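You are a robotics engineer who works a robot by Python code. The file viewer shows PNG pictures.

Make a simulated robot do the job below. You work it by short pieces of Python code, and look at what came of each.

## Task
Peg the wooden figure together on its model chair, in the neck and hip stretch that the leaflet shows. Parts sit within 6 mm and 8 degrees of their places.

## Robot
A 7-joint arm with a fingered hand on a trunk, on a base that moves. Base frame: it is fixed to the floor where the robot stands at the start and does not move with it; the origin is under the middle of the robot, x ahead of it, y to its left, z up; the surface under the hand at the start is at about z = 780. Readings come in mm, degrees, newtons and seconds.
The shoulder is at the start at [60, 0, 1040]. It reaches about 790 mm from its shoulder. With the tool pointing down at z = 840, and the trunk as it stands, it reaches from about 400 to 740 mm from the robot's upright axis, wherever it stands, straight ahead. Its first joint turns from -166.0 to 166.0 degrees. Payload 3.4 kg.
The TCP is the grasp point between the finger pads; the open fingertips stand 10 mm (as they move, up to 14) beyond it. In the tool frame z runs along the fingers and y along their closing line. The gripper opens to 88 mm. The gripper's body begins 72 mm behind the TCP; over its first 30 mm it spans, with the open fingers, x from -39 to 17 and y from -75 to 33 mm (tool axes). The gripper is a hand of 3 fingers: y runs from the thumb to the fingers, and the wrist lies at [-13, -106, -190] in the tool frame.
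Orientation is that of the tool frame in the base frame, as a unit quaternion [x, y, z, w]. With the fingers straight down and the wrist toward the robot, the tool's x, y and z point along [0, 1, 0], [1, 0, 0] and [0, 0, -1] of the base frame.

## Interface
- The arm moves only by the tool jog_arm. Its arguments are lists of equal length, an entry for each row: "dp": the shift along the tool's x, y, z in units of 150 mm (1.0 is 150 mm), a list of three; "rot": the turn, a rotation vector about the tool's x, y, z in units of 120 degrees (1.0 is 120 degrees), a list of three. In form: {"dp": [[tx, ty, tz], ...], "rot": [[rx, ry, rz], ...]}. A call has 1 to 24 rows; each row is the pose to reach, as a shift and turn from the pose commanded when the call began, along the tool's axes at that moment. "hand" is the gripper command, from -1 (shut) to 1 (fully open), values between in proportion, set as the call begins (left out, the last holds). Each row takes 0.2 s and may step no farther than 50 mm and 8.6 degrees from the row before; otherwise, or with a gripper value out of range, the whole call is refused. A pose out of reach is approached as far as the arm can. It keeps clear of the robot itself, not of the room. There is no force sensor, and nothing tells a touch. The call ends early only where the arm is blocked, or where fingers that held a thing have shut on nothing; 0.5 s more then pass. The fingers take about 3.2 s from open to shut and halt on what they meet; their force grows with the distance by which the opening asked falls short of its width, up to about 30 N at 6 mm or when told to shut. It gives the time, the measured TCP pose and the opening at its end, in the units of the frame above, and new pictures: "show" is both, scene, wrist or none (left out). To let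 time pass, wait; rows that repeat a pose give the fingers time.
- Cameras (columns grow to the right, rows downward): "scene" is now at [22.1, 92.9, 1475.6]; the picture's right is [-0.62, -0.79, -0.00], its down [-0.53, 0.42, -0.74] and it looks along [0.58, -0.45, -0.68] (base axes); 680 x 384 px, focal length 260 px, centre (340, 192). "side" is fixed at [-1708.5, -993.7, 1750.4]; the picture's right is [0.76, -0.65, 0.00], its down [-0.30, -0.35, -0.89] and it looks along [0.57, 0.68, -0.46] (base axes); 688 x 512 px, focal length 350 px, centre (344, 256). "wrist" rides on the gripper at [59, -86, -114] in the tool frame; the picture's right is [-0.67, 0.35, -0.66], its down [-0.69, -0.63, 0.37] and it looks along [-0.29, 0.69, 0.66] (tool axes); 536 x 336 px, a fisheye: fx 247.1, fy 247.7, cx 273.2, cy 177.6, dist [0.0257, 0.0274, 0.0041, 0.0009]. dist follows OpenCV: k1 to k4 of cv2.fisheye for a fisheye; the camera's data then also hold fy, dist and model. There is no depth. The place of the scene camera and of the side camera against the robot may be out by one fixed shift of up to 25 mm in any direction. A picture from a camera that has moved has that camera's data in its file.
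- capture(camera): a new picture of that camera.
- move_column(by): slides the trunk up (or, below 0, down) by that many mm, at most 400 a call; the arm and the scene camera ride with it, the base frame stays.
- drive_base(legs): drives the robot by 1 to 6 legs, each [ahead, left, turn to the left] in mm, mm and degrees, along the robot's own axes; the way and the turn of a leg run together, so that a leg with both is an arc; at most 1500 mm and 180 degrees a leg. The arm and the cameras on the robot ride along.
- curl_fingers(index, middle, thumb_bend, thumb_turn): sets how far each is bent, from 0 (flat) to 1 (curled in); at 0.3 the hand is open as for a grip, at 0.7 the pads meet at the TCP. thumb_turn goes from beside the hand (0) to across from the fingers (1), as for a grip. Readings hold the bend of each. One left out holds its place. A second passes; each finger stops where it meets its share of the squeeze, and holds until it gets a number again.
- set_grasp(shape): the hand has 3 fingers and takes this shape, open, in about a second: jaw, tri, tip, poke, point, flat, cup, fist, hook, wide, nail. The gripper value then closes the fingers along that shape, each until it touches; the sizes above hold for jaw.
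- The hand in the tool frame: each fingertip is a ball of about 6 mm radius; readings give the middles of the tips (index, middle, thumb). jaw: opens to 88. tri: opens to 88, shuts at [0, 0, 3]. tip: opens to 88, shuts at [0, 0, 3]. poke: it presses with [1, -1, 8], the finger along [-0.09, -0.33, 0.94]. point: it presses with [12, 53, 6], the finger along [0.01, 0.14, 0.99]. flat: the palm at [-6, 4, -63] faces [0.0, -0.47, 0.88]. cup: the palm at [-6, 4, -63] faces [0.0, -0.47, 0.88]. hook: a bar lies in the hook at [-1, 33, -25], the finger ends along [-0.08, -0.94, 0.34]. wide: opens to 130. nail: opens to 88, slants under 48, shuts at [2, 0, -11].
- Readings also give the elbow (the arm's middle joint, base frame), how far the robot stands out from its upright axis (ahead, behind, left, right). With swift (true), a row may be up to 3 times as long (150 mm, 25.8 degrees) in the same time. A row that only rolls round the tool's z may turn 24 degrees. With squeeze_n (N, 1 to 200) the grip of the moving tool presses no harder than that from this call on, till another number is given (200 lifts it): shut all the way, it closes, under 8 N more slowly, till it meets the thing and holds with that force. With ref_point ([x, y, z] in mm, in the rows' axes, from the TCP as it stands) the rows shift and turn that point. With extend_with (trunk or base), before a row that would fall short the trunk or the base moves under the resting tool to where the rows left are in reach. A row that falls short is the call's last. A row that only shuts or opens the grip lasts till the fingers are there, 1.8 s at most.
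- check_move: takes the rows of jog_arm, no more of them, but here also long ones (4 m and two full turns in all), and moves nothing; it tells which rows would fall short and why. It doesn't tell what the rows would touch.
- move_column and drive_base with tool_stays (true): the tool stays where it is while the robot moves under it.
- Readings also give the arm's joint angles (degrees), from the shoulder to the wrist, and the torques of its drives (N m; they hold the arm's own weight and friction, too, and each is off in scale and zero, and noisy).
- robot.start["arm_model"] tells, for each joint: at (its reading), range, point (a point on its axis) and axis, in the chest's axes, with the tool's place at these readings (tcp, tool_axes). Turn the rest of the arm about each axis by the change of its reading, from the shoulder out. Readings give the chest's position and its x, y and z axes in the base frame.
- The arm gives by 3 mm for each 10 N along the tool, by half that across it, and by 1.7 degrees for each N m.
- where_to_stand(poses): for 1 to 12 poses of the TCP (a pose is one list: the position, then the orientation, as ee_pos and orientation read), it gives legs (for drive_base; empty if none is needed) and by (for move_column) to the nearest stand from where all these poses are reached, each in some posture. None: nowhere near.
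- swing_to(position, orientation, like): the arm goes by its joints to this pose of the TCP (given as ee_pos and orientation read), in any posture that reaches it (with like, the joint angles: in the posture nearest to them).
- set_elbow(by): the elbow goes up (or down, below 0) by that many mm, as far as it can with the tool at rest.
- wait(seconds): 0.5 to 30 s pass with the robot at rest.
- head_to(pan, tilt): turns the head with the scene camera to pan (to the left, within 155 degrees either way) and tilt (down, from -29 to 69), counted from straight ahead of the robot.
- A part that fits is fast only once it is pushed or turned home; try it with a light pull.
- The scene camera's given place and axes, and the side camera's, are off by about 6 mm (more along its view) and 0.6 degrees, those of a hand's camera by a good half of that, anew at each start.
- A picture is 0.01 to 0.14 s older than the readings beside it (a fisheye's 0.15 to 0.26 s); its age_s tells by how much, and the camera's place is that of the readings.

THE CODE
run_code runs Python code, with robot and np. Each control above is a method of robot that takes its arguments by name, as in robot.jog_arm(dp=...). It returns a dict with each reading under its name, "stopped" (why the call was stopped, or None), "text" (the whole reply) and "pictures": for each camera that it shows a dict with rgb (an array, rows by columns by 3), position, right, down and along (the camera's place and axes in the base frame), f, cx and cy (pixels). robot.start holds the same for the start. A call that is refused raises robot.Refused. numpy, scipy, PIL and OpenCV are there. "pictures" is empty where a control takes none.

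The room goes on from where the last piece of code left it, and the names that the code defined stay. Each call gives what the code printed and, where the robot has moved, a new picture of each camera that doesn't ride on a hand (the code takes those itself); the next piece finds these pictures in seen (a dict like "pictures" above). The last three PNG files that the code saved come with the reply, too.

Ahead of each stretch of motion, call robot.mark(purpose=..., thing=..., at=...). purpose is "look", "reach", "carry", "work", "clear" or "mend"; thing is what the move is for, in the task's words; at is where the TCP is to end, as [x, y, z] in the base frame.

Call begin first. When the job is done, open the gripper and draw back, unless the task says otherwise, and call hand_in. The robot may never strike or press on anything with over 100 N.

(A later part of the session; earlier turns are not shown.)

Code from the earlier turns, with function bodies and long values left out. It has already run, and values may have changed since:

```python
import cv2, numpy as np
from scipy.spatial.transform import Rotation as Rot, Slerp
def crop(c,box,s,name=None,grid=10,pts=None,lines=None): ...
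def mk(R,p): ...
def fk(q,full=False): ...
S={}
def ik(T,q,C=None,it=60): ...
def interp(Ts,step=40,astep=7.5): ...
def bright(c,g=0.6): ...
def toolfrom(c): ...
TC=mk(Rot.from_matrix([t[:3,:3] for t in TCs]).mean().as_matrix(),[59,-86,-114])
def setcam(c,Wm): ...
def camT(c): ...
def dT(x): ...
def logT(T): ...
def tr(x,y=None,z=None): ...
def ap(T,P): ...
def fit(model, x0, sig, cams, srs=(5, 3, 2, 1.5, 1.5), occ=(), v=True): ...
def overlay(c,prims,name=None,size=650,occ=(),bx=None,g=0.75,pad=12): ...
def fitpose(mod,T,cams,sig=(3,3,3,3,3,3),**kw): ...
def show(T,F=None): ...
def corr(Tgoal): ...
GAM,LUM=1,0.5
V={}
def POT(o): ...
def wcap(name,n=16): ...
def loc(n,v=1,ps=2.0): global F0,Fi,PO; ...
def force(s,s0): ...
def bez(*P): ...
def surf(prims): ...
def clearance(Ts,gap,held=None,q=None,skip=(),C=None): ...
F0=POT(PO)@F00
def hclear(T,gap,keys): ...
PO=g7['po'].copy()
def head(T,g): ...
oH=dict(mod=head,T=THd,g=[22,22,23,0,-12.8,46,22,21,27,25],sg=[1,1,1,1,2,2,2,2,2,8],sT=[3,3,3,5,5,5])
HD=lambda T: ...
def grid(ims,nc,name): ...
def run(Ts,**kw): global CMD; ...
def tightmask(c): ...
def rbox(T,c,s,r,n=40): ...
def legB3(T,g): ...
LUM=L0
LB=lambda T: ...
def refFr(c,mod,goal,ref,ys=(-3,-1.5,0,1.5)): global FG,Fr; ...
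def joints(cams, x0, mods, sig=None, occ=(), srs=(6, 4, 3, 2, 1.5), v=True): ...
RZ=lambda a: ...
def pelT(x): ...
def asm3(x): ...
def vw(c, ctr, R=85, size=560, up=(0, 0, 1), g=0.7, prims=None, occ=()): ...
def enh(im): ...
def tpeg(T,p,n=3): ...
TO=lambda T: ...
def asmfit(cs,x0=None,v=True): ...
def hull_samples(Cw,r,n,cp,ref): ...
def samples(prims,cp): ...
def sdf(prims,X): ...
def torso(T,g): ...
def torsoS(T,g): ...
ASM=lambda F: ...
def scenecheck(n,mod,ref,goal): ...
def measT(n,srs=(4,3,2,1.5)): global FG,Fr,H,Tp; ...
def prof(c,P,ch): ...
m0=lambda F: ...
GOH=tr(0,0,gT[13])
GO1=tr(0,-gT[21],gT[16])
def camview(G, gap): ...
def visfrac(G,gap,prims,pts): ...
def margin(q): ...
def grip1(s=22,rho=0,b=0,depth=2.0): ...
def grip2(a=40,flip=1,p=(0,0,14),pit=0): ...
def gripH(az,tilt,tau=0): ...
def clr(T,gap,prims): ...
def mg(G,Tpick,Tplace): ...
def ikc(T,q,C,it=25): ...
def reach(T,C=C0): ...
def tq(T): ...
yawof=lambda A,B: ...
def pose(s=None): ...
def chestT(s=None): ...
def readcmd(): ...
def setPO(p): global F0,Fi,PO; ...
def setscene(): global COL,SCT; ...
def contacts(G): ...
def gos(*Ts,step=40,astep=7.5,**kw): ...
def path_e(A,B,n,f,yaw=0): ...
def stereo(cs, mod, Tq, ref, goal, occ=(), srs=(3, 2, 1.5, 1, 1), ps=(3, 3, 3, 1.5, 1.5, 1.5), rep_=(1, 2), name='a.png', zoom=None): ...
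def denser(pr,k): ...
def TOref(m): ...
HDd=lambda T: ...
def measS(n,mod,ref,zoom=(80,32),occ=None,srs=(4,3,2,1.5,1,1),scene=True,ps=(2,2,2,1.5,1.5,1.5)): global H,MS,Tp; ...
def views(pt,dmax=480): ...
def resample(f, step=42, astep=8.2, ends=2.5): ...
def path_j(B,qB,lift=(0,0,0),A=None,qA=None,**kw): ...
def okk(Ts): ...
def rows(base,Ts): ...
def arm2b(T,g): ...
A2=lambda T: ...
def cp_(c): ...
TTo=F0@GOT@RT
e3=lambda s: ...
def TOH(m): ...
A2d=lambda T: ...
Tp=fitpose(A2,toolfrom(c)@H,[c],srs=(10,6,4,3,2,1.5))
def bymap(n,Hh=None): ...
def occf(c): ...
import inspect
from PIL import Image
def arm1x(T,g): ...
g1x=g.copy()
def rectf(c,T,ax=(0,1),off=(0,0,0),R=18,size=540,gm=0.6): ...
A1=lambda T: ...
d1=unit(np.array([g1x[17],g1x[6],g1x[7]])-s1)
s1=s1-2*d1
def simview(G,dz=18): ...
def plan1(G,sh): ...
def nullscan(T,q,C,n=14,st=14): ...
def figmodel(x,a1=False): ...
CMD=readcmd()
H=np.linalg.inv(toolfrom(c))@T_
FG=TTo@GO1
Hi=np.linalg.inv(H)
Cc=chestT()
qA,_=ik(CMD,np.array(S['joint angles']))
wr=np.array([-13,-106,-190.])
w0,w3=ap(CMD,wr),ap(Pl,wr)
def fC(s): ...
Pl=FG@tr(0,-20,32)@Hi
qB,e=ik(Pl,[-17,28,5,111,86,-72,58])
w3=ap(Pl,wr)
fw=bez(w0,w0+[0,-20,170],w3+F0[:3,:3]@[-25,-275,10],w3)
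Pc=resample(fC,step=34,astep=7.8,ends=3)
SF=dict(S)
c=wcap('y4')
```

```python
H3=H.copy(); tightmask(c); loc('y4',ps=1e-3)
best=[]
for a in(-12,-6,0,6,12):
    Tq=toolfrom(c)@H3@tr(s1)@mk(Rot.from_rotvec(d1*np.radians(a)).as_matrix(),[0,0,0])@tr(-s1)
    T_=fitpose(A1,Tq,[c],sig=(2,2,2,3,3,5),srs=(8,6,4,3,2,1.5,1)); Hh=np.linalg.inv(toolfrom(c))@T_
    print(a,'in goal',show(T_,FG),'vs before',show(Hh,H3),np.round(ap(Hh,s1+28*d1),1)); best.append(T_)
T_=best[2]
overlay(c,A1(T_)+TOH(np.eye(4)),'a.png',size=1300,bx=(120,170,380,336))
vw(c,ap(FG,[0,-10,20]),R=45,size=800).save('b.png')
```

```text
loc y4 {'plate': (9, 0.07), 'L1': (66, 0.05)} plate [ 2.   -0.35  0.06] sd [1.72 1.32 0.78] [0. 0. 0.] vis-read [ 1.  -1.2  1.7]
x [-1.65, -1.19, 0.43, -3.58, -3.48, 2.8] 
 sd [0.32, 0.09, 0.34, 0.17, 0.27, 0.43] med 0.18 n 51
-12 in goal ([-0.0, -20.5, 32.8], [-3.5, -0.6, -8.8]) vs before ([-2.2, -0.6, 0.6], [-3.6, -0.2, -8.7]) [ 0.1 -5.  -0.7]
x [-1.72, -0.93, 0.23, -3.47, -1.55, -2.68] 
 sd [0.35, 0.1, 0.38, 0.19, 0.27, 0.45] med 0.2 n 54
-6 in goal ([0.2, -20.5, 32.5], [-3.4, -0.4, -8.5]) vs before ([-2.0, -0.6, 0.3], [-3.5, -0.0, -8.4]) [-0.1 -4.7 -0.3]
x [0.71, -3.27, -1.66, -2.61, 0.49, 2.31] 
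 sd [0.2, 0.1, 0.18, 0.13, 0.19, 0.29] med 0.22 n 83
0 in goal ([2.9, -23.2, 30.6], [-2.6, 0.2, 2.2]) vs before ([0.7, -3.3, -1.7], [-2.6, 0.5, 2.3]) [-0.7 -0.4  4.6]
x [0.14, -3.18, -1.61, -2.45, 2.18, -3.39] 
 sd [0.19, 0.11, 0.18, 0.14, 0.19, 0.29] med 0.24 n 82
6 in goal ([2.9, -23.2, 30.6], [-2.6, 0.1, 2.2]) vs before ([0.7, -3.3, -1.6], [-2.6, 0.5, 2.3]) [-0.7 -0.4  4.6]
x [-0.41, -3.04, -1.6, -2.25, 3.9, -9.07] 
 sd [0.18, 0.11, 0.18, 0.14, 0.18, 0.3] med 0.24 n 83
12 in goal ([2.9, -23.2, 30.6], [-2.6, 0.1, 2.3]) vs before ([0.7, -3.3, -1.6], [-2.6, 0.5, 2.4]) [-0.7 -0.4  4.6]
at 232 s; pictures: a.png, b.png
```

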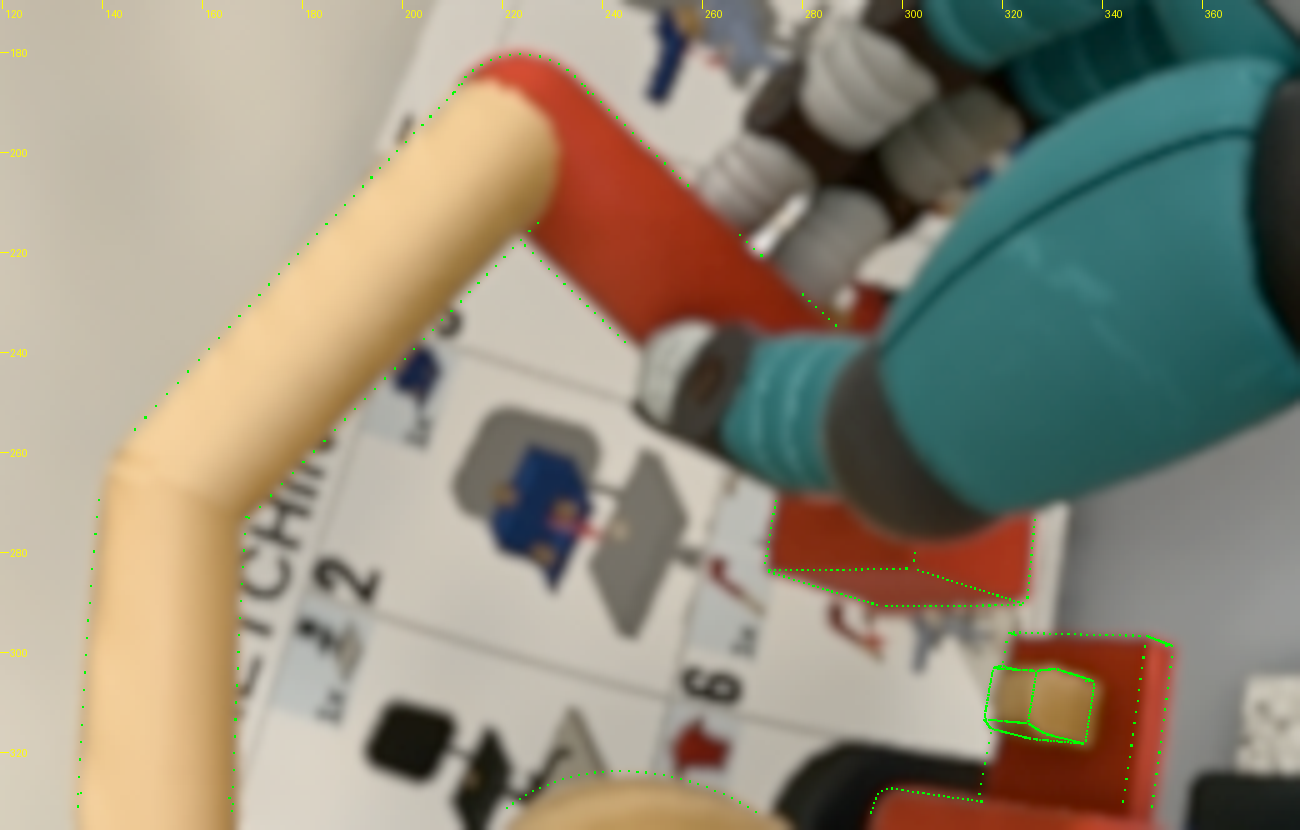

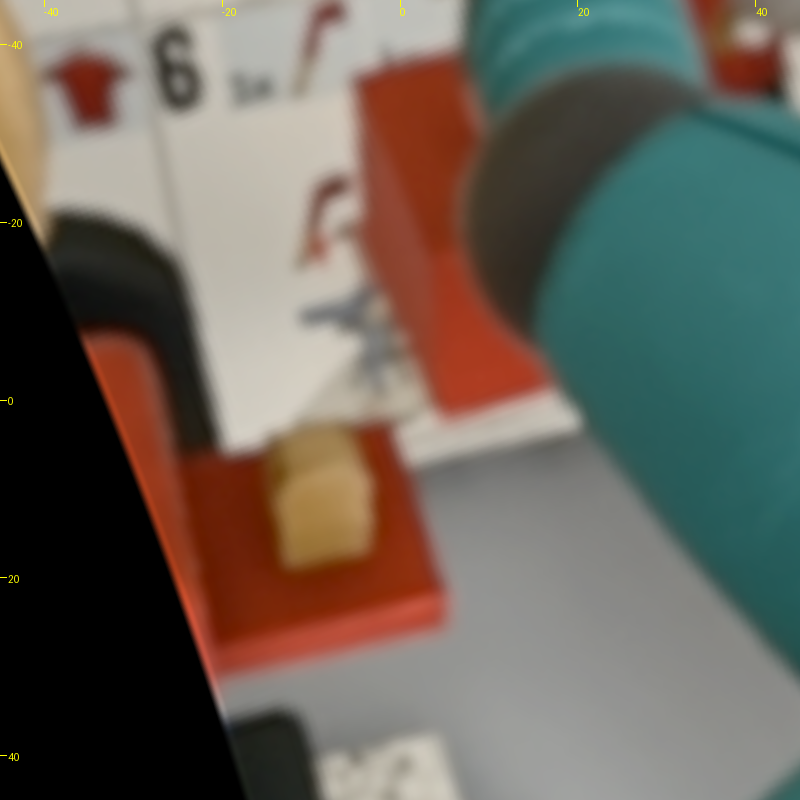

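```python
def A1d(T,d,d2):
    g=g1x.copy(); g[[0,1,2]]+=2*d; g[[5,8]]+=d; g[[9,12,15]]+=d2; g[[4,7,11,14]]+=d
    return denser(arm1x(T@tr(0,0,-d),g),2)
def inhand(c,H0,v=False):
    Tq=toolfrom(c)@H0
    x=fit(lambda x,c:A1d(Tq@dT(x[:6]),x[6],x[7]),np.zeros(8),[3,3,3,3,3,4,.5,.5],[c],srs=(4,3,2,1.5,1,1),v=v,occ=HD(TTo@GOH)+TO(TTo)[:2])
    Hh=H0@dT(x[:6]); print(c['name'],'axis',np.round(ap(Hh,s1+28*d1),1),'socket',np.round(Hh[:3,3],1),'rot',show(Hh,H3)[1],'bias',np.round(x[6:],2)); return Hh
H4=np.linalg.inv(toolfrom(c))@T_
Hy3=inhand(V['y3'],H3,True); Hy4=inhand(V['y4'],H4,True)
print('by map',show(toolfrom(c)@Hy4,FG),'by reading',show(c['T']@Hy4,FG))
print([(n,np.round(toolfrom(V[n])[:3,3]-V[n]['T'][:3,3],1).tolist(),np.round(toolfrom(V[n])[:3,3]-V[n]['cmd'][:3,3],1).tolist()) for n in list(V)[-30:] if 'sdp' in V[n] and V[n]['sdp'][:3].max()<1])
```

```text
x [0.2, -0.08, -0.4, 0.1, 0.52, -0.17, 0.0, 0.12] 
 sd [0.13, 0.08, 0.14, 0.07, 0.16, 0.21, 0.04, 0.04] med 0.18 n 187
y3 axis [-0.3 -1.2  3.6] socket [-56.2   0.3   8.2] rot [0.1, 0.5, -0.2] bias [0.   0.12]
x [-1.18, 0.68, 1.07, 0.01, -0.79, 1.16, -0.41, -0.31] 
 sd [0.22, 0.13, 0.2, 0.08, 0.18, 0.25, 0.06, 0.04] med 0.14 n 158
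y4 axis [-0.1 -1.4  2.9] socket [-55.8   2.7   7.4] rot [-2.6, -0.2, 3.5] bias [-0.41 -0.31]
by map ([1.7, -22.5, 31.6], [-2.6, -0.6, 3.4]) by reading ([0.1, -21.8, 29.9], [-2.6, -0.3, 3.5])
[('t6', [0.6, 0.9, -0.5], [0.8, 2.3, 1.3]), ('t7', [1.0, 1.9, -0.2], [1.3, 0.9, -0.3]), ('t8', [-0.1, 1.6, -0.7], [1.4, 0.7, 1.1]), ('t9', [0.3, 0.9, 0.1], [1.2, 1.3, 3.2]), ('t10', [1.4, 1.7, -0.7], [0.6, 0.4, -1.6]), ('h1', [-4.2, 3.9, -0.5], [-2.7, 2.8, -1.1]), ('h2', [-0.9, 0.5, 1.2], [-0.4, 0.5, 1.4]), ('h3', [-1.3, 0.8, 4.4], [-1.4, 0.1, 2.7]), ('k4', [0.6, -1.3, -0.4], [2.7, -0.9, 0.3]), ('k5', [0.4, -1.8, 1.2], [0.8, -1.6, 1.6]), ('k6', [-0.8, -1.9, -1.0], [0.8, -1.9, 0.4]), ('k7', [0.3, -0.3, 1.3], [0.1, -1.3, 1.9]), ('k8', [-0.7, -1.4, -0.8], [-0.3, -2.7, -0.7]), ('k9', [-0.4, -1.5, -0.1], [0.0, -1.3, 1.2]), ('z2', [-1.6, -1.9, -1.6], [-0.3, -0.5, -0.3]), ('z3', [1.2, 0.9, -0.1], [1.7, -0.5, -0.0])]
at 232 s; pictures: none, as the robot has not moved
```

```python
def loccov(c,sp=1.2,sr=0.2,off=np.array([1.3,0.,0.])):
    B0=camT(c); Tm=mk(Rot.from_matrix([c['T'][:3,:3],c['cmd'][:3,:3]]).mean().as_matrix(),0.7*c['T'][:3,3]+0.3*c['cmd'][:3,3]+off)
    def f(x):
        B=B0@dT(x); r=[]
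        for pn,(P,db,ta) in c['obs'].items():
            if pn=='plate': P=ap(POT(PO),P)
            X=(P-B[:3,3])@B[:3,:3]; tb=np.linalg.norm(X,axis=1); e=(X/tb[:,None]-db)*247/np.sqrt(1+(ta/tb)**2)[:,None]
            r.append((e/np.sqrt(1+(np.linalg.norm(e,axis=1)/0.3)**2)[:,None]).ravel()/0.25)
        r.append(logT(np.linalg.inv(Tm)@B@np.linalg.inv(TC))/np.array([sp]*3+[sr]*3)); return np.concatenate(r)
    from scipy.optimize import least_squares
    o=least_squares(f,np.zeros(6),diff_step=None,x_scale=[1,1,1,.2,.2,.2]); return B0@dT(o.x),np.linalg.inv(o.jac.T@o.jac)
def meas1(n,new=True,sp=1.2):
    global Tp,H
    if new: c=wcap(n); tightmask(c); loc(n,ps=1e-3)
    c=V[n]; H=inhand(c,H); B,Cv=loccov(c,sp=sp); setcam(c,B); Lc=np.linalg.cholesky(Cv); Bi=np.linalg.inv(B)
    print('by map',show(toolfrom(c)@H,FG),'by reading',show(tr(1.3,0,0)@c['T']@H,FG))
    def md_(x,c):
        M=B@np.linalg.inv(dT(Lc@x[:6]))@Bi; Tt=M@TTo@tr(0,-30,80)@dT(x[6:12])@tr(0,30,-80); d=x[12]
        g=np.array(oT['g'],float); g[14]+=2*d; g[15]+=d
        p=torso(Tt,g); gh=np.array(oH['g'],float); gh[6:9]+=d
        return [p[1]]+denser([p[3]],3)+denser([p[6]],3)+denser(head(Tt@GOH@tr(0,0,-.7)@tr(x[13:16]),gh)[2:],2)
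    x=fit(md_,np.zeros(16),[1]*6+[.7,.7,.7,.5,.5,.7,.3,.7,.7,.7],[c],srs=(4,3,2,1.5,1,1),occ=A1(toolfrom(c)@H),v=False)
    M=B@np.linalg.inv(dT(Lc@x[:6]))@Bi; Gv=M@TTo@tr(0,-30,80)@dT(x[6:12])@tr(0,30,-80)@GO1
    rel=np.linalg.inv(Gv)@toolfrom(c)@H; Tp=FG@rel; c['Tp']=Tp; c['H']=H.copy()
    print('x',np.round(x,1).tolist()); print('PART in goal',show(rel),'F',force(c['S'],SF),c['S']['fingertips'],c['S']['finger_gap'])
    overlay(c,md_(x,c)+A1(toolfrom(c)@H),'a.png',size=1200,bx=(220,216,370,336)); vw(c,ap(FG,[0,5,25]),R=50,size=700).save('b.png'); return c
H=Hy4.copy(); c=meas1('y4',new=False)
```

```text
y4 axis [-0.  -1.4  2.8] socket [-55.7   2.6   7.3] rot [-2.6, -0.2, 3.6] bias [-0.43 -0.32]
by map ([1.9, -22.3, 31.9], [-2.6, -0.5, 3.4]) by reading ([1.2, -21.3, 29.9], [-2.6, -0.3, 3.6])
Traceback (most recent call last):
  File "code206", line 27, in <module>
    H=Hy4.copy(); c=meas1('y4',new=False)
                    ~~~~~^^^^^^^^^^^^^^^^
  File "code206", line 22, in meas1
    x=fit(md_,np.zeros(16),[1]*6+[.7,.7,.7,.5,.5,.7,.3,.7,.7,.7],[c],srs=(4,3,2,1.5,1,1),occ=A1(toolfrom(c)@H),v=False)
  File "code14", line 70, in fit
    pr=model(x,c); P,D=samples(pr,c['position']); ok=np.where(visible(list(pr)+list(occ(c) if callable(occ) else occ),c,P))[0]
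  File "code206", line 19, in md_
    g=np.array(oT['g'],float); g[14]+=2*d; g[15]+=d
               ^^
NameError: name 'oT' is not defined
at 232 s; pictures: none, as the robot has not moved
```

```python
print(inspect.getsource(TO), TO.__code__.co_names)
nm=[k for k in TO.__code__.co_names if k!='torso'][0]; v_=globals()[nm]
oT={'g':v_['g'] if isinstance(v_,dict) else v_}; print(np.round(oT['g'],1))
c=meas1('y4',new=False)
```

```text
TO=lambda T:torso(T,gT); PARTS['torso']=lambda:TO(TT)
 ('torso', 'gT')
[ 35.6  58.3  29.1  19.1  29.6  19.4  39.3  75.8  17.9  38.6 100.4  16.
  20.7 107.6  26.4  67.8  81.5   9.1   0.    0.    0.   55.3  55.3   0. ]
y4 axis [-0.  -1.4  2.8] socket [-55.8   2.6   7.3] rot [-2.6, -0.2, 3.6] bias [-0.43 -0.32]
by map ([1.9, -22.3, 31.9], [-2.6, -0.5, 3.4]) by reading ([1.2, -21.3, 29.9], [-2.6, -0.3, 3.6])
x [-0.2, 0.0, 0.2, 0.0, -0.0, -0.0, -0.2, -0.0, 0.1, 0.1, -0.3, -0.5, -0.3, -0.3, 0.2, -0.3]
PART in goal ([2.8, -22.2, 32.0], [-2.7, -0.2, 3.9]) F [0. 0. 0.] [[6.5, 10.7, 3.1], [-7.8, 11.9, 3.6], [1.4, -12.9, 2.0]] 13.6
at 232 s; pictures: a.png, b.png
```

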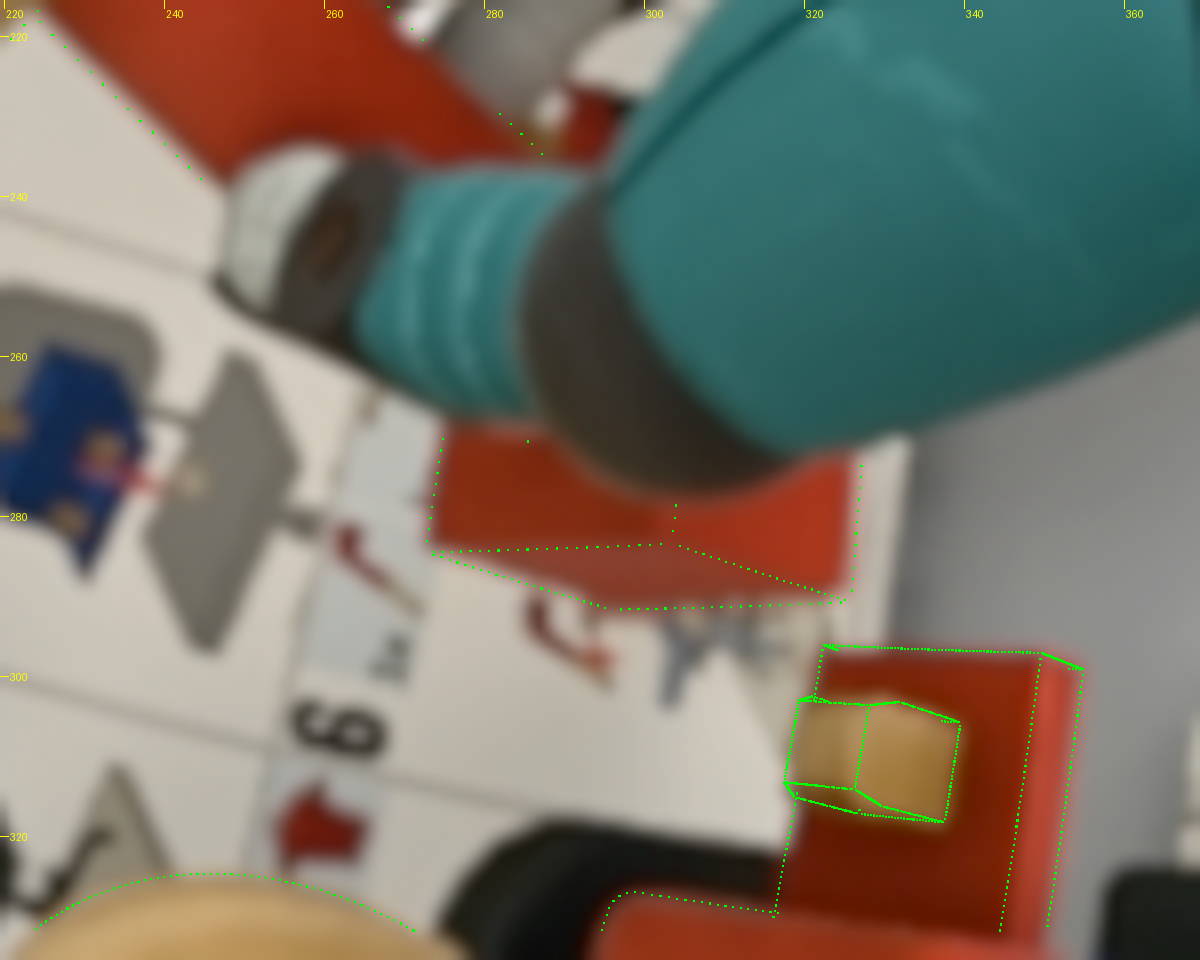

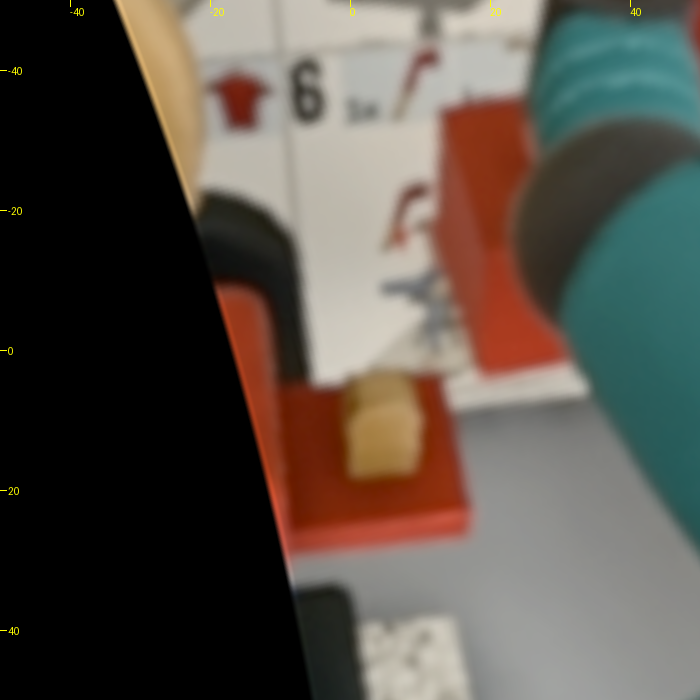

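```python
Hi=np.linalg.inv(H)
print([hclear(FG@tr(0,0,z)@Hi,14,['head','torso']) for z in(0,10,19,25)],hclear(FG@Hi,28,['head']))
sa=surf(A1(FG)); print('arm1-head',(sdf(HD(TTo@GOH),sa[:,:3])-sa[:,3]).min())
Ta=corr(FG@tr(0.7,-7,25)@dT([0,0,0,-.8,0,1.5])); Tb=corr(FG@tr(0,0,19)@dT([0,0,0,0,0,.5]))
L=interp([CMD,Ta,Tb],step=8,astep=2); assert okk(L)
run(L+[Tb]*3); SF=dict(S)
c=meas1('y5')
```

```text
['head:8(11) torso:19(1)', 'head:6(11) torso:29(1)', 'head:5(11) torso:33(12)', 'head:5(11) torso:38(4)'] head:5(11)
arm1-head 1.2969921640890414
4 every row is in reach
t 233.4 pos [543.8, -156.0, 1098.8] gap 13.7 err(world) [0.  0.5 0.1] roterr(world) [-0.03  0.04 -0.08] q [-9.1, 24.7, 12.0, 111.2, 87.5, -73.5, 55.3] stopped None
loc y5 {'L1': (82, 0.06)} plate [ 2.   -0.35  0.06] sd [1.72 1.65 0.75] [0. 0. 0.] vis-read [2.4 0.  1.3]
y5 axis [ 0.5 -1.   3.3] socket [-55.3   1.2   8.2] rot [-0.8, -0.7, 3.9] bias [-0.37 -0.27]
by map ([-0.1, 2.6, 20.5], [2.0, -0.7, 0.5]) by reading ([-1.4, 2.0, 19.3], [1.9, -0.5, 0.4])
x [-0.4, 0.0, 0.1, 0.0, 0.0, -0.0, -0.2, 0.1, 0.0, 0.0, -0.6, 0.3, -0.0, -0.3, -0.3, -0.1]
PART in goal ([0.3, 2.6, 20.7], [2.0, -0.1, 0.2]) F [0. 0. 0.] [[6.5, 10.7, 3.1], [-7.8, 11.9, 3.6], [1.4, -12.9, 2.0]] 13.7
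at 233 s; pictures: scene, side, a.png, b.png
```

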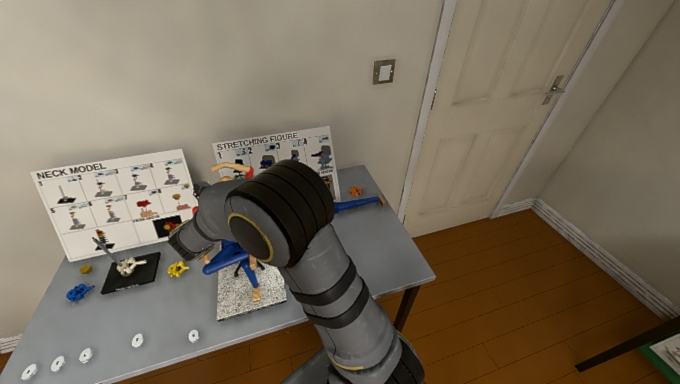

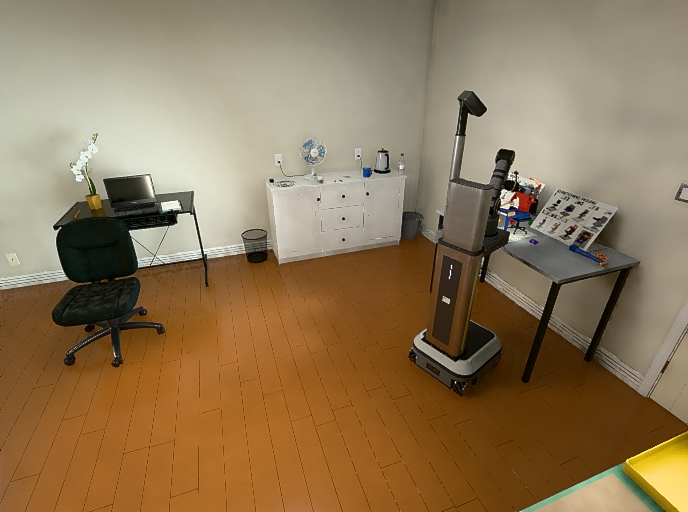

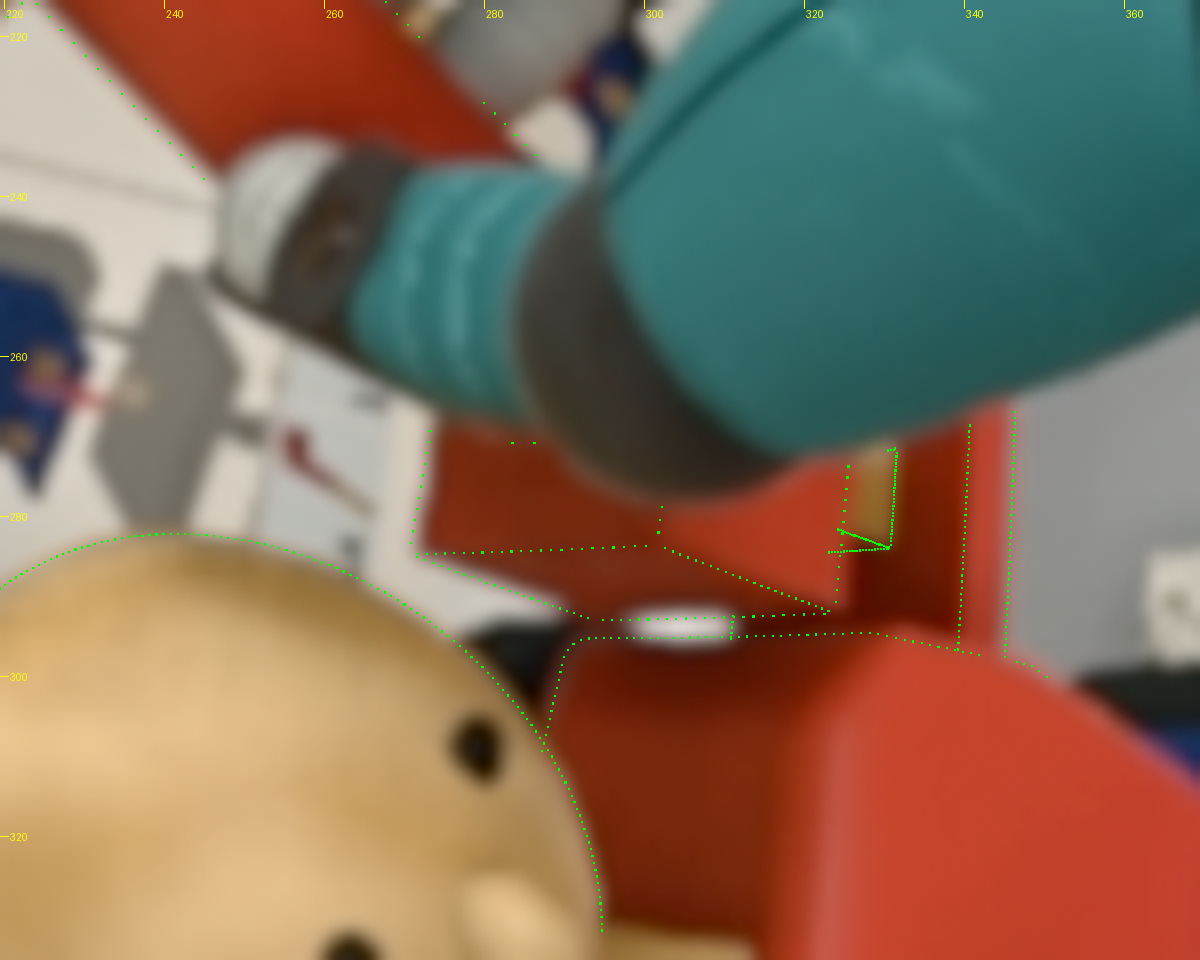

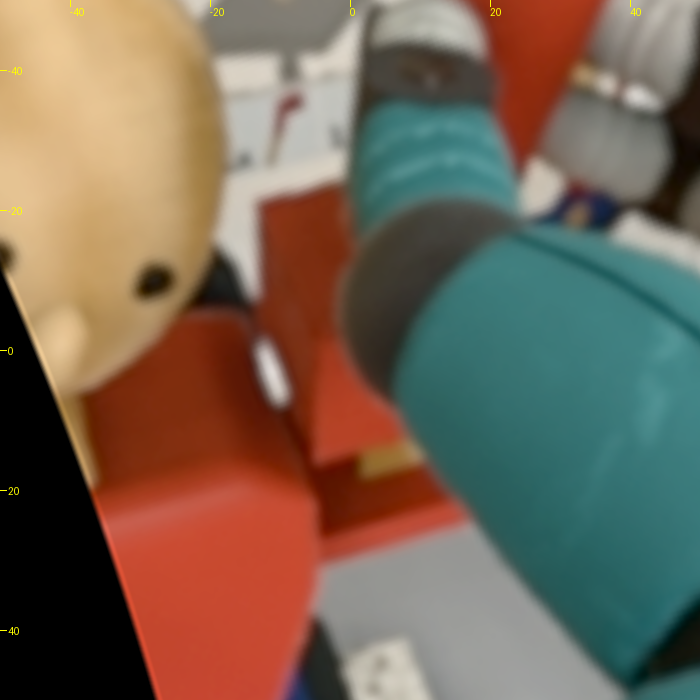

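```python
Image.fromarray(c['rgb']).resize((1072,672),Image.LANCZOS).save('w.png')
grid([crop(bright(V[n],.8),(120,170,360,336),4,grid=20) for n in('y4','y5')],2,'a.png')
```

```text
at 233 s; pictures: w.png, a.png
```

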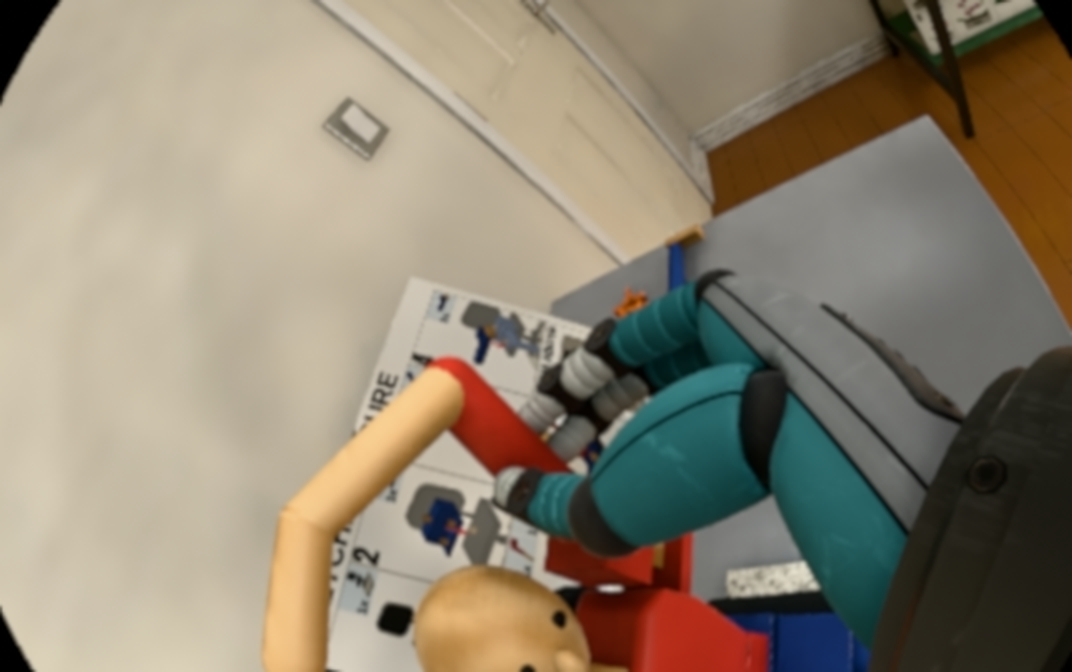

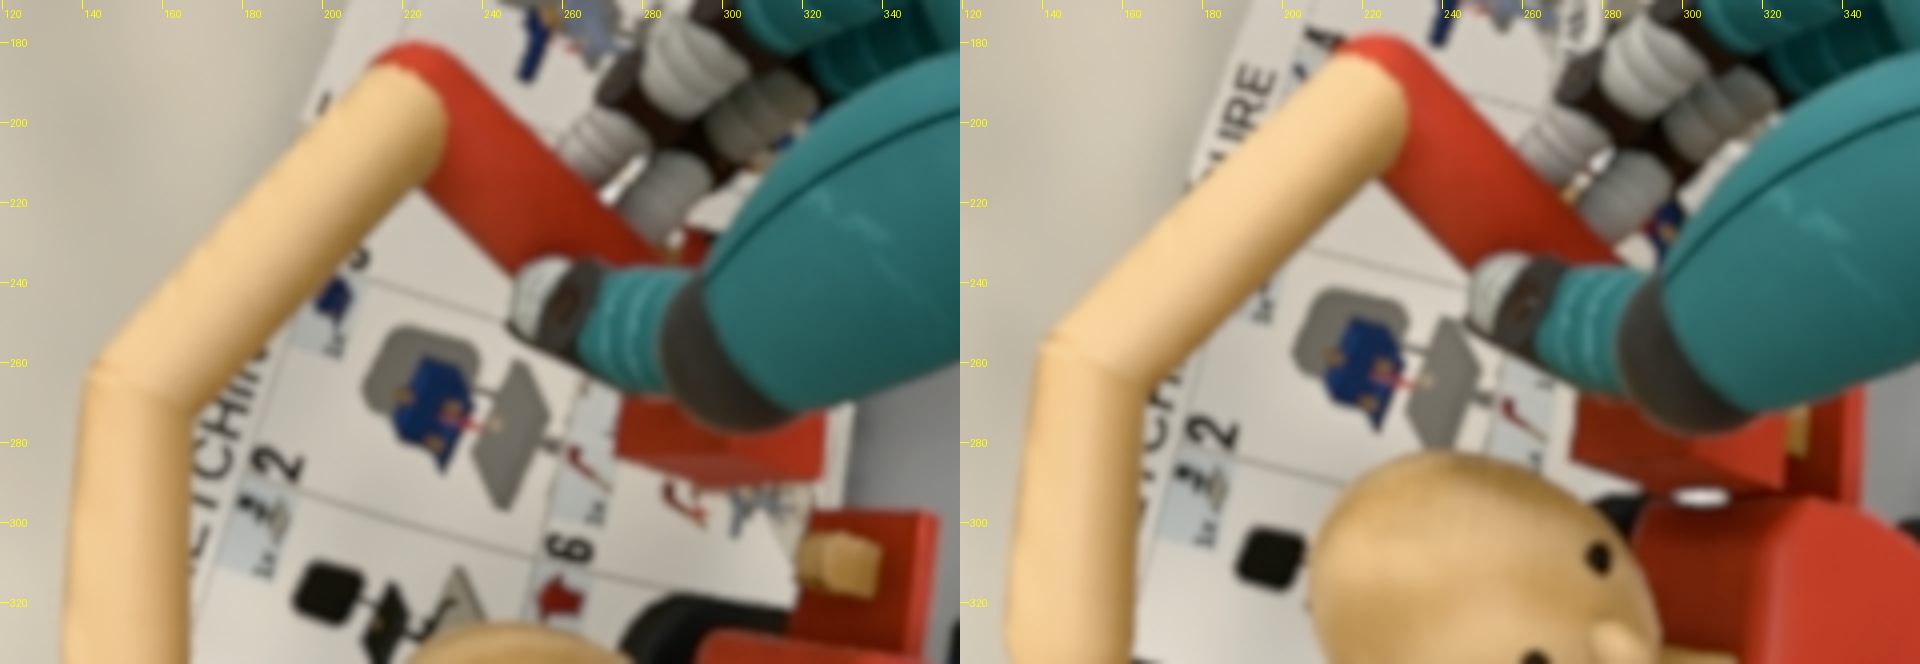

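```python
print(GAM,LUM); G_,L_=GAM,LUM; Hk=H.copy()
def A1d(T,d,d2):
    g=g1x.copy(); g[[0,1,2]]+=2*d; g[[5,8]]+=d; g[[9,12,15]]+=d2; g[[4,7,11,14]]+=d
    p=arm1x(T@tr(0,0,-d),g); return denser(p[:1],4)+denser(p[1:],2)
for GAM,LUM in[(G_,L_),(2.2,0.5),(2.2,1),(1.6,.5),(1,1)]:
    print('--',GAM,LUM); inhand(V['y3'],Hy3); H=Hy4.copy(); meas1('y4',new=False); H=Hk.copy(); meas1('y5',new=False)
GAM,LUM=G_,L_
```

```text
1 0.5
-- 1 0.5
y3 axis [-0.3 -1.2  3.6] socket [-56.2   0.3   8.3] rot [0.1, 0.6, -0.3] bias [0.01 0.13]
y4 axis [-0.3 -0.8  3.9] socket [-56.    3.4   8.2] rot [-2.7, 0.1, 3.0] bias [-0.08 -0.23]
by map ([2.8, -22.9, 31.4], [-2.8, -0.2, 2.9]) by reading ([2.1, -21.9, 29.4], [-2.8, 0.0, 3.0])
x [-0.2, 0.0, 0.2, 0.0, -0.0, -0.0, -0.2, -0.0, 0.1, 0.1, -0.3, -0.5, -0.3, -0.3, 0.2, -0.3]
PART in goal ([3.7, -22.8, 31.5], [-2.9, 0.2, 3.3]) F [ 0.3 -0.4  0.3] [[6.5, 10.7, 3.1], [-7.8, 11.9, 3.6], [1.4, -12.9, 2.0]] 13.6
y5 axis [ 0.1 -0.6  4.1] socket [-55.8   1.8   7.7] rot [-0.9, 0.7, 3.5] bias [ 0.07 -0.14]
by map ([-0.7, 2.2, 19.9], [1.9, 0.7, 0.1]) by reading ([-1.9, 1.6, 18.7], [1.8, 0.9, 0.0])
x [-0.4, 0.0, 0.1, 0.0, 0.0, -0.0, -0.2, 0.1, -0.0, 0.0, -0.5, 0.4, 0.0, -0.3, -0.3, -0.1]
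PART in goal ([-0.3, 2.2, 20.1], [1.9, 1.3, -0.2]) F [0. 0. 0.] [[6.5, 10.7, 3.1], [-7.8, 11.9, 3.6], [1.4, -12.9, 2.0]] 13.7
-- 2.2 0.5
y3 axis [-0.3 -1.3  3.5] socket [-56.1   0.1   8. ] rot [0.1, 0.6, 0.0] bias [ 0.29 -0.12]
y4 axis [-0.6 -0.3  4.5] socket [-56.4   3.6   8.7] rot [-2.5, 0.0, 3.8] bias [ 0.26 -0.24]
by map ([3.2, -23.1, 31.0], [-2.5, -0.3, 3.7]) by reading ([2.5, -22.0, 29.0], [-2.5, -0.1, 3.8])
x [0.0, -0.1, 0.3, -0.0, -0.0, 0.0, -0.4, 0.1, 0.2, -0.2, 0.1, -0.3, 0.2, -0.6, 0.0, -0.7]
PART in goal ([3.9, -23.3, 30.6], [-2.3, -0.4, 4.0]) F [ 0.3 -0.4  0.3] [[6.5, 10.7, 3.1], [-7.8, 11.9, 3.6], [1.4, -12.9, 2.0]] 13.6
y5 axis [-0.  -0.3  4.2] socket [-55.9   1.9   8.5] rot [-0.6, -0.3, 4.8] bias [ 0.15 -0.19]
by map ([0.1, 2.2, 19.8], [2.2, -0.3, 1.4]) by reading ([-1.1, 1.6, 18.5], [2.0, -0.1, 1.3])
x [-0.5, 0.1, -0.2, -0.1, 0.0, 0.0, -0.0, -0.2, -0.2, -0.0, -0.3, 0.5, 0.2, 0.3, -0.0, -0.2]
PART in goal ([0.1, 2.6, 20.3], [2.2, 0.1, 0.8]) F [0. 0. 0.] [[6.5, 10.7, 3.1], [-7.8, 11.9, 3.6], [1.4, -12.9, 2.0]] 13.7
-- 2.2 1
y3 axis [-0.2 -1.3  3.6] socket [-56.1   0.3   8.2] rot [0.0, 0.5, 0.1] bias [ 0.28 -0.09]
y4 axis [-0.7 -0.2  4.7] socket [-56.4   3.7   8.9] rot [-2.5, -0.0, 3.9] bias [ 0.24 -0.25]
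by map ([3.4, -23.1, 30.9], [-2.5, -0.3, 3.8]) by reading ([2.8, -22.1, 28.9], [-2.5, -0.1, 3.9])
x [0.0, -0.1, 0.3, 0.0, -0.0, 0.0, -0.4, 0.1, 0.2, -0.1, 0.1, -0.3, 0.2, -0.5, 0.0, -0.7]
PART in goal ([4.1, -23.4, 30.6], [-2.4, -0.4, 4.0]) F [ 0.3 -0.4  0.3] [[6.5, 10.7, 3.1], [-7.8, 11.9, 3.6], [1.4, -12.9, 2.0]] 13.6
y5 axis [-0.1 -0.2  4.4] socket [-55.9   2.    8.5] rot [-0.6, -0.2, 4.7] bias [ 0.14 -0.22]
by map ([0.2, 2.2, 19.6], [2.2, -0.2, 1.4]) by reading ([-1.1, 1.5, 18.4], [2.1, 0.0, 1.3])
x [-0.5, 0.2, -0.2, -0.1, 0.0, 0.0, -0.0, -0.2, -0.1, -0.0, -0.3, 0.6, 0.1, 0.3, -0.1, -0.1]
PART in goal ([0.2, 2.5, 20.1], [2.2, 0.2, 0.7]) F [0. 0. 0.] [[6.5, 10.7, 3.1], [-7.8, 11.9, 3.6], [1.4, -12.9, 2.0]] 13.7
-- 1.6 0.5
y3 axis [-0.3 -1.2  3.6] socket [-56.2   0.2   8.2] rot [0.1, 0.6, -0.2] bias [ 0.17 -0.01]
y4 axis [-0.2 -1.1  3.5] socket [-55.9   3.2   8. ] rot [-2.7, -0.1, 3.1] bias [ 0.04 -0.24]
by map ([2.6, -22.8, 31.6], [-2.8, -0.4, 2.9]) by reading ([1.9, -21.7, 29.6], [-2.8, -0.2, 3.0])
x [-0.1, -0.0, 0.3, 0.0, -0.0, 0.0, -0.4, 0.1, 0.1, -0.0, 0.0, -0.2, 0.0, -0.4, 0.2, -0.4]
PART in goal ([3.2, -22.9, 31.5], [-2.8, -0.4, 3.1]) F [ 0.3 -0.4  0.3] [[6.5, 10.7, 3.1], [-7.8, 11.9, 3.6], [1.4, -12.9, 2.0]] 13.6
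y5 axis [ 0.1 -0.6  4. ] socket [-55.7   1.7   8.1] rot [-0.8, 0.0, 4.4] bias [ 0.1  -0.18]
by map ([-0.3, 2.3, 19.9], [2.0, 0.0, 1.0]) by reading ([-1.5, 1.6, 18.7], [1.9, 0.2, 0.9])
x [-0.5, 0.0, -0.1, -0.1, 0.0, 0.0, -0.1, -0.1, -0.1, -0.2, -0.5, 0.4, 0.1, 0.1, -0.5, -0.1]
PART in goal ([-0.1, 2.4, 20.3], [2.3, 0.6, 0.6]) F [0. 0. 0.] [[6.5, 10.7, 3.1], [-7.8, 11.9, 3.6], [1.4, -12.9, 2.0]] 13.7
-- 1 1
y3 axis [-0.4 -1.1  3.8] socket [-56.2   0.3   8.4] rot [0.1, 0.7, -0.4] bias [0.02 0.16]
y4 axis [-0.2 -1.   3.8] socket [-55.9   3.4   8.1] rot [-2.8, -0.0, 3.0] bias [-0.07 -0.28]
by map ([2.7, -23.0, 31.5], [-2.9, -0.3, 2.9]) by reading ([2.1, -21.9, 29.6], [-2.9, -0.1, 3.0])
x [-0.2, 0.0, 0.1, 0.0, -0.0, -0.0, -0.2, -0.0, 0.1, 0.2, -0.3, -0.5, -0.3, -0.3, 0.2, -0.3]
PART in goal ([3.6, -22.8, 31.7], [-3.1, 0.0, 3.4]) F [ 0.3 -0.4  0.3] [[6.5, 10.7, 3.1], [-7.8, 11.9, 3.6], [1.4, -12.9, 2.0]] 13.6
y5 axis [ 0.2 -0.8  3.8] socket [-55.7   1.7   7.6] rot [-1.0, 0.5, 3.6] bias [ 0.06 -0.2 ]
by map ([-0.7, 2.3, 20.0], [1.8, 0.5, 0.3]) by reading ([-1.9, 1.6, 18.8], [1.7, 0.7, 0.2])
x [-0.5, -0.0, -0.0, 0.0, 0.0, -0.0, -0.1, 0.0, -0.1, 0.0, -0.6, 0.3, 0.0, -0.2, -0.2, -0.1]
PART in goal ([-0.4, 2.4, 20.4], [1.8, 1.1, -0.0]) F [0. 0. 0.] [[6.5, 10.7, 3.1], [-7.8, 11.9, 3.6], [1.4, -12.9, 2.0]] 13.7
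at 233 s; pictures: a.png, b.png
```

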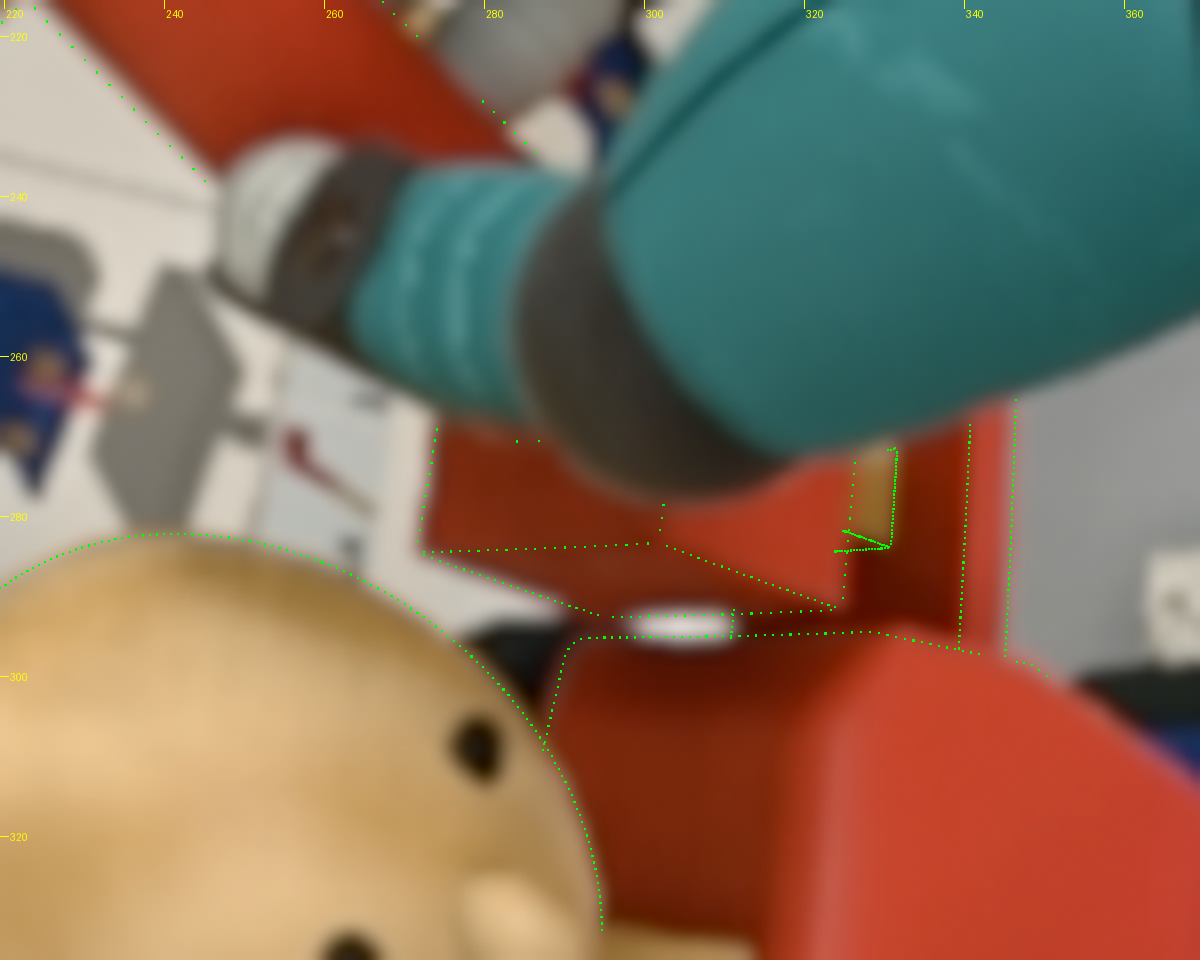

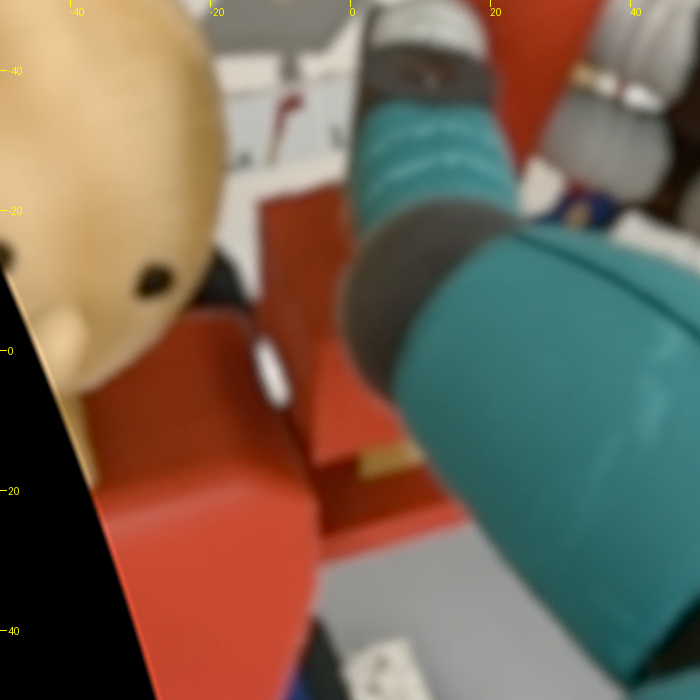

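```python
GAM,LUM=1.6,0.5; H=Hk.copy(); meas1('y5',new=False)
Tb=corr(FG@tr(0,0,17.3)@dT([0,0,0,1.0,0,.5]))
gos(Tb,step=3)
c=meas1('y6')
```

```text
y5 axis [ 0.1 -0.6  4. ] socket [-55.7   1.7   8.1] rot [-0.8, 0.0, 4.4] bias [ 0.1  -0.18]
by map ([-0.3, 2.3, 19.9], [2.0, 0.0, 1.0]) by reading ([-1.5, 1.6, 18.7], [1.9, 0.2, 0.9])
x [-0.5, 0.0, -0.1, -0.1, 0.0, 0.0, -0.1, -0.1, -0.1, -0.2, -0.5, 0.4, 0.1, 0.1, -0.5, -0.1]
PART in goal ([-0.1, 2.4, 20.3], [2.3, 0.6, 0.6]) F [0. 0. 0.] [[6.5, 10.7, 3.1], [-7.8, 11.9, 3.6], [1.4, -12.9, 2.0]] 13.7
t 234.2 pos [543.0, -156.5, 1098.4] gap 13.7 err(world) [0.2 0.9 2.4] roterr(world) [-0.1  -0.12  0.11] q [-9.4, 25.3, 11.6, 111.5, 86.3, -74.5, 55.9] stopped None
loc y6 {'L1': (74, 0.06)} plate [ 2.   -0.35  0.06] sd [1.75 1.67 0.82] [0. 0. 0.] vis-read [ 2.6 -0.8  0.6]
y6 axis [ 0.2 -0.9  3.6] socket [-55.6   1.3   7.8] rot [-0.7, -0.1, 4.6] bias [ 0.03 -0.23]
by map ([0.2, 0.3, 18.8], [0.9, -0.9, 1.3]) by reading ([-1.6, 0.0, 18.3], [0.7, -0.7, 1.2])
x [-0.5, 0.4, 0.2, -0.0, 0.0, -0.0, -0.3, -0.2, 0.0, -0.1, -0.6, -0.0, 0.0, -0.3, -0.1, 0.1]
PART in goal ([1.1, 0.7, 18.9], [0.9, -0.2, 1.3]) F [ 0.7  0.4 -0.1] [[6.5, 10.7, 3.1], [-7.8, 11.9, 3.6], [1.4, -12.9, 2.0]] 13.7
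at 234 s; pictures: scene, side, a.png, b.png
```

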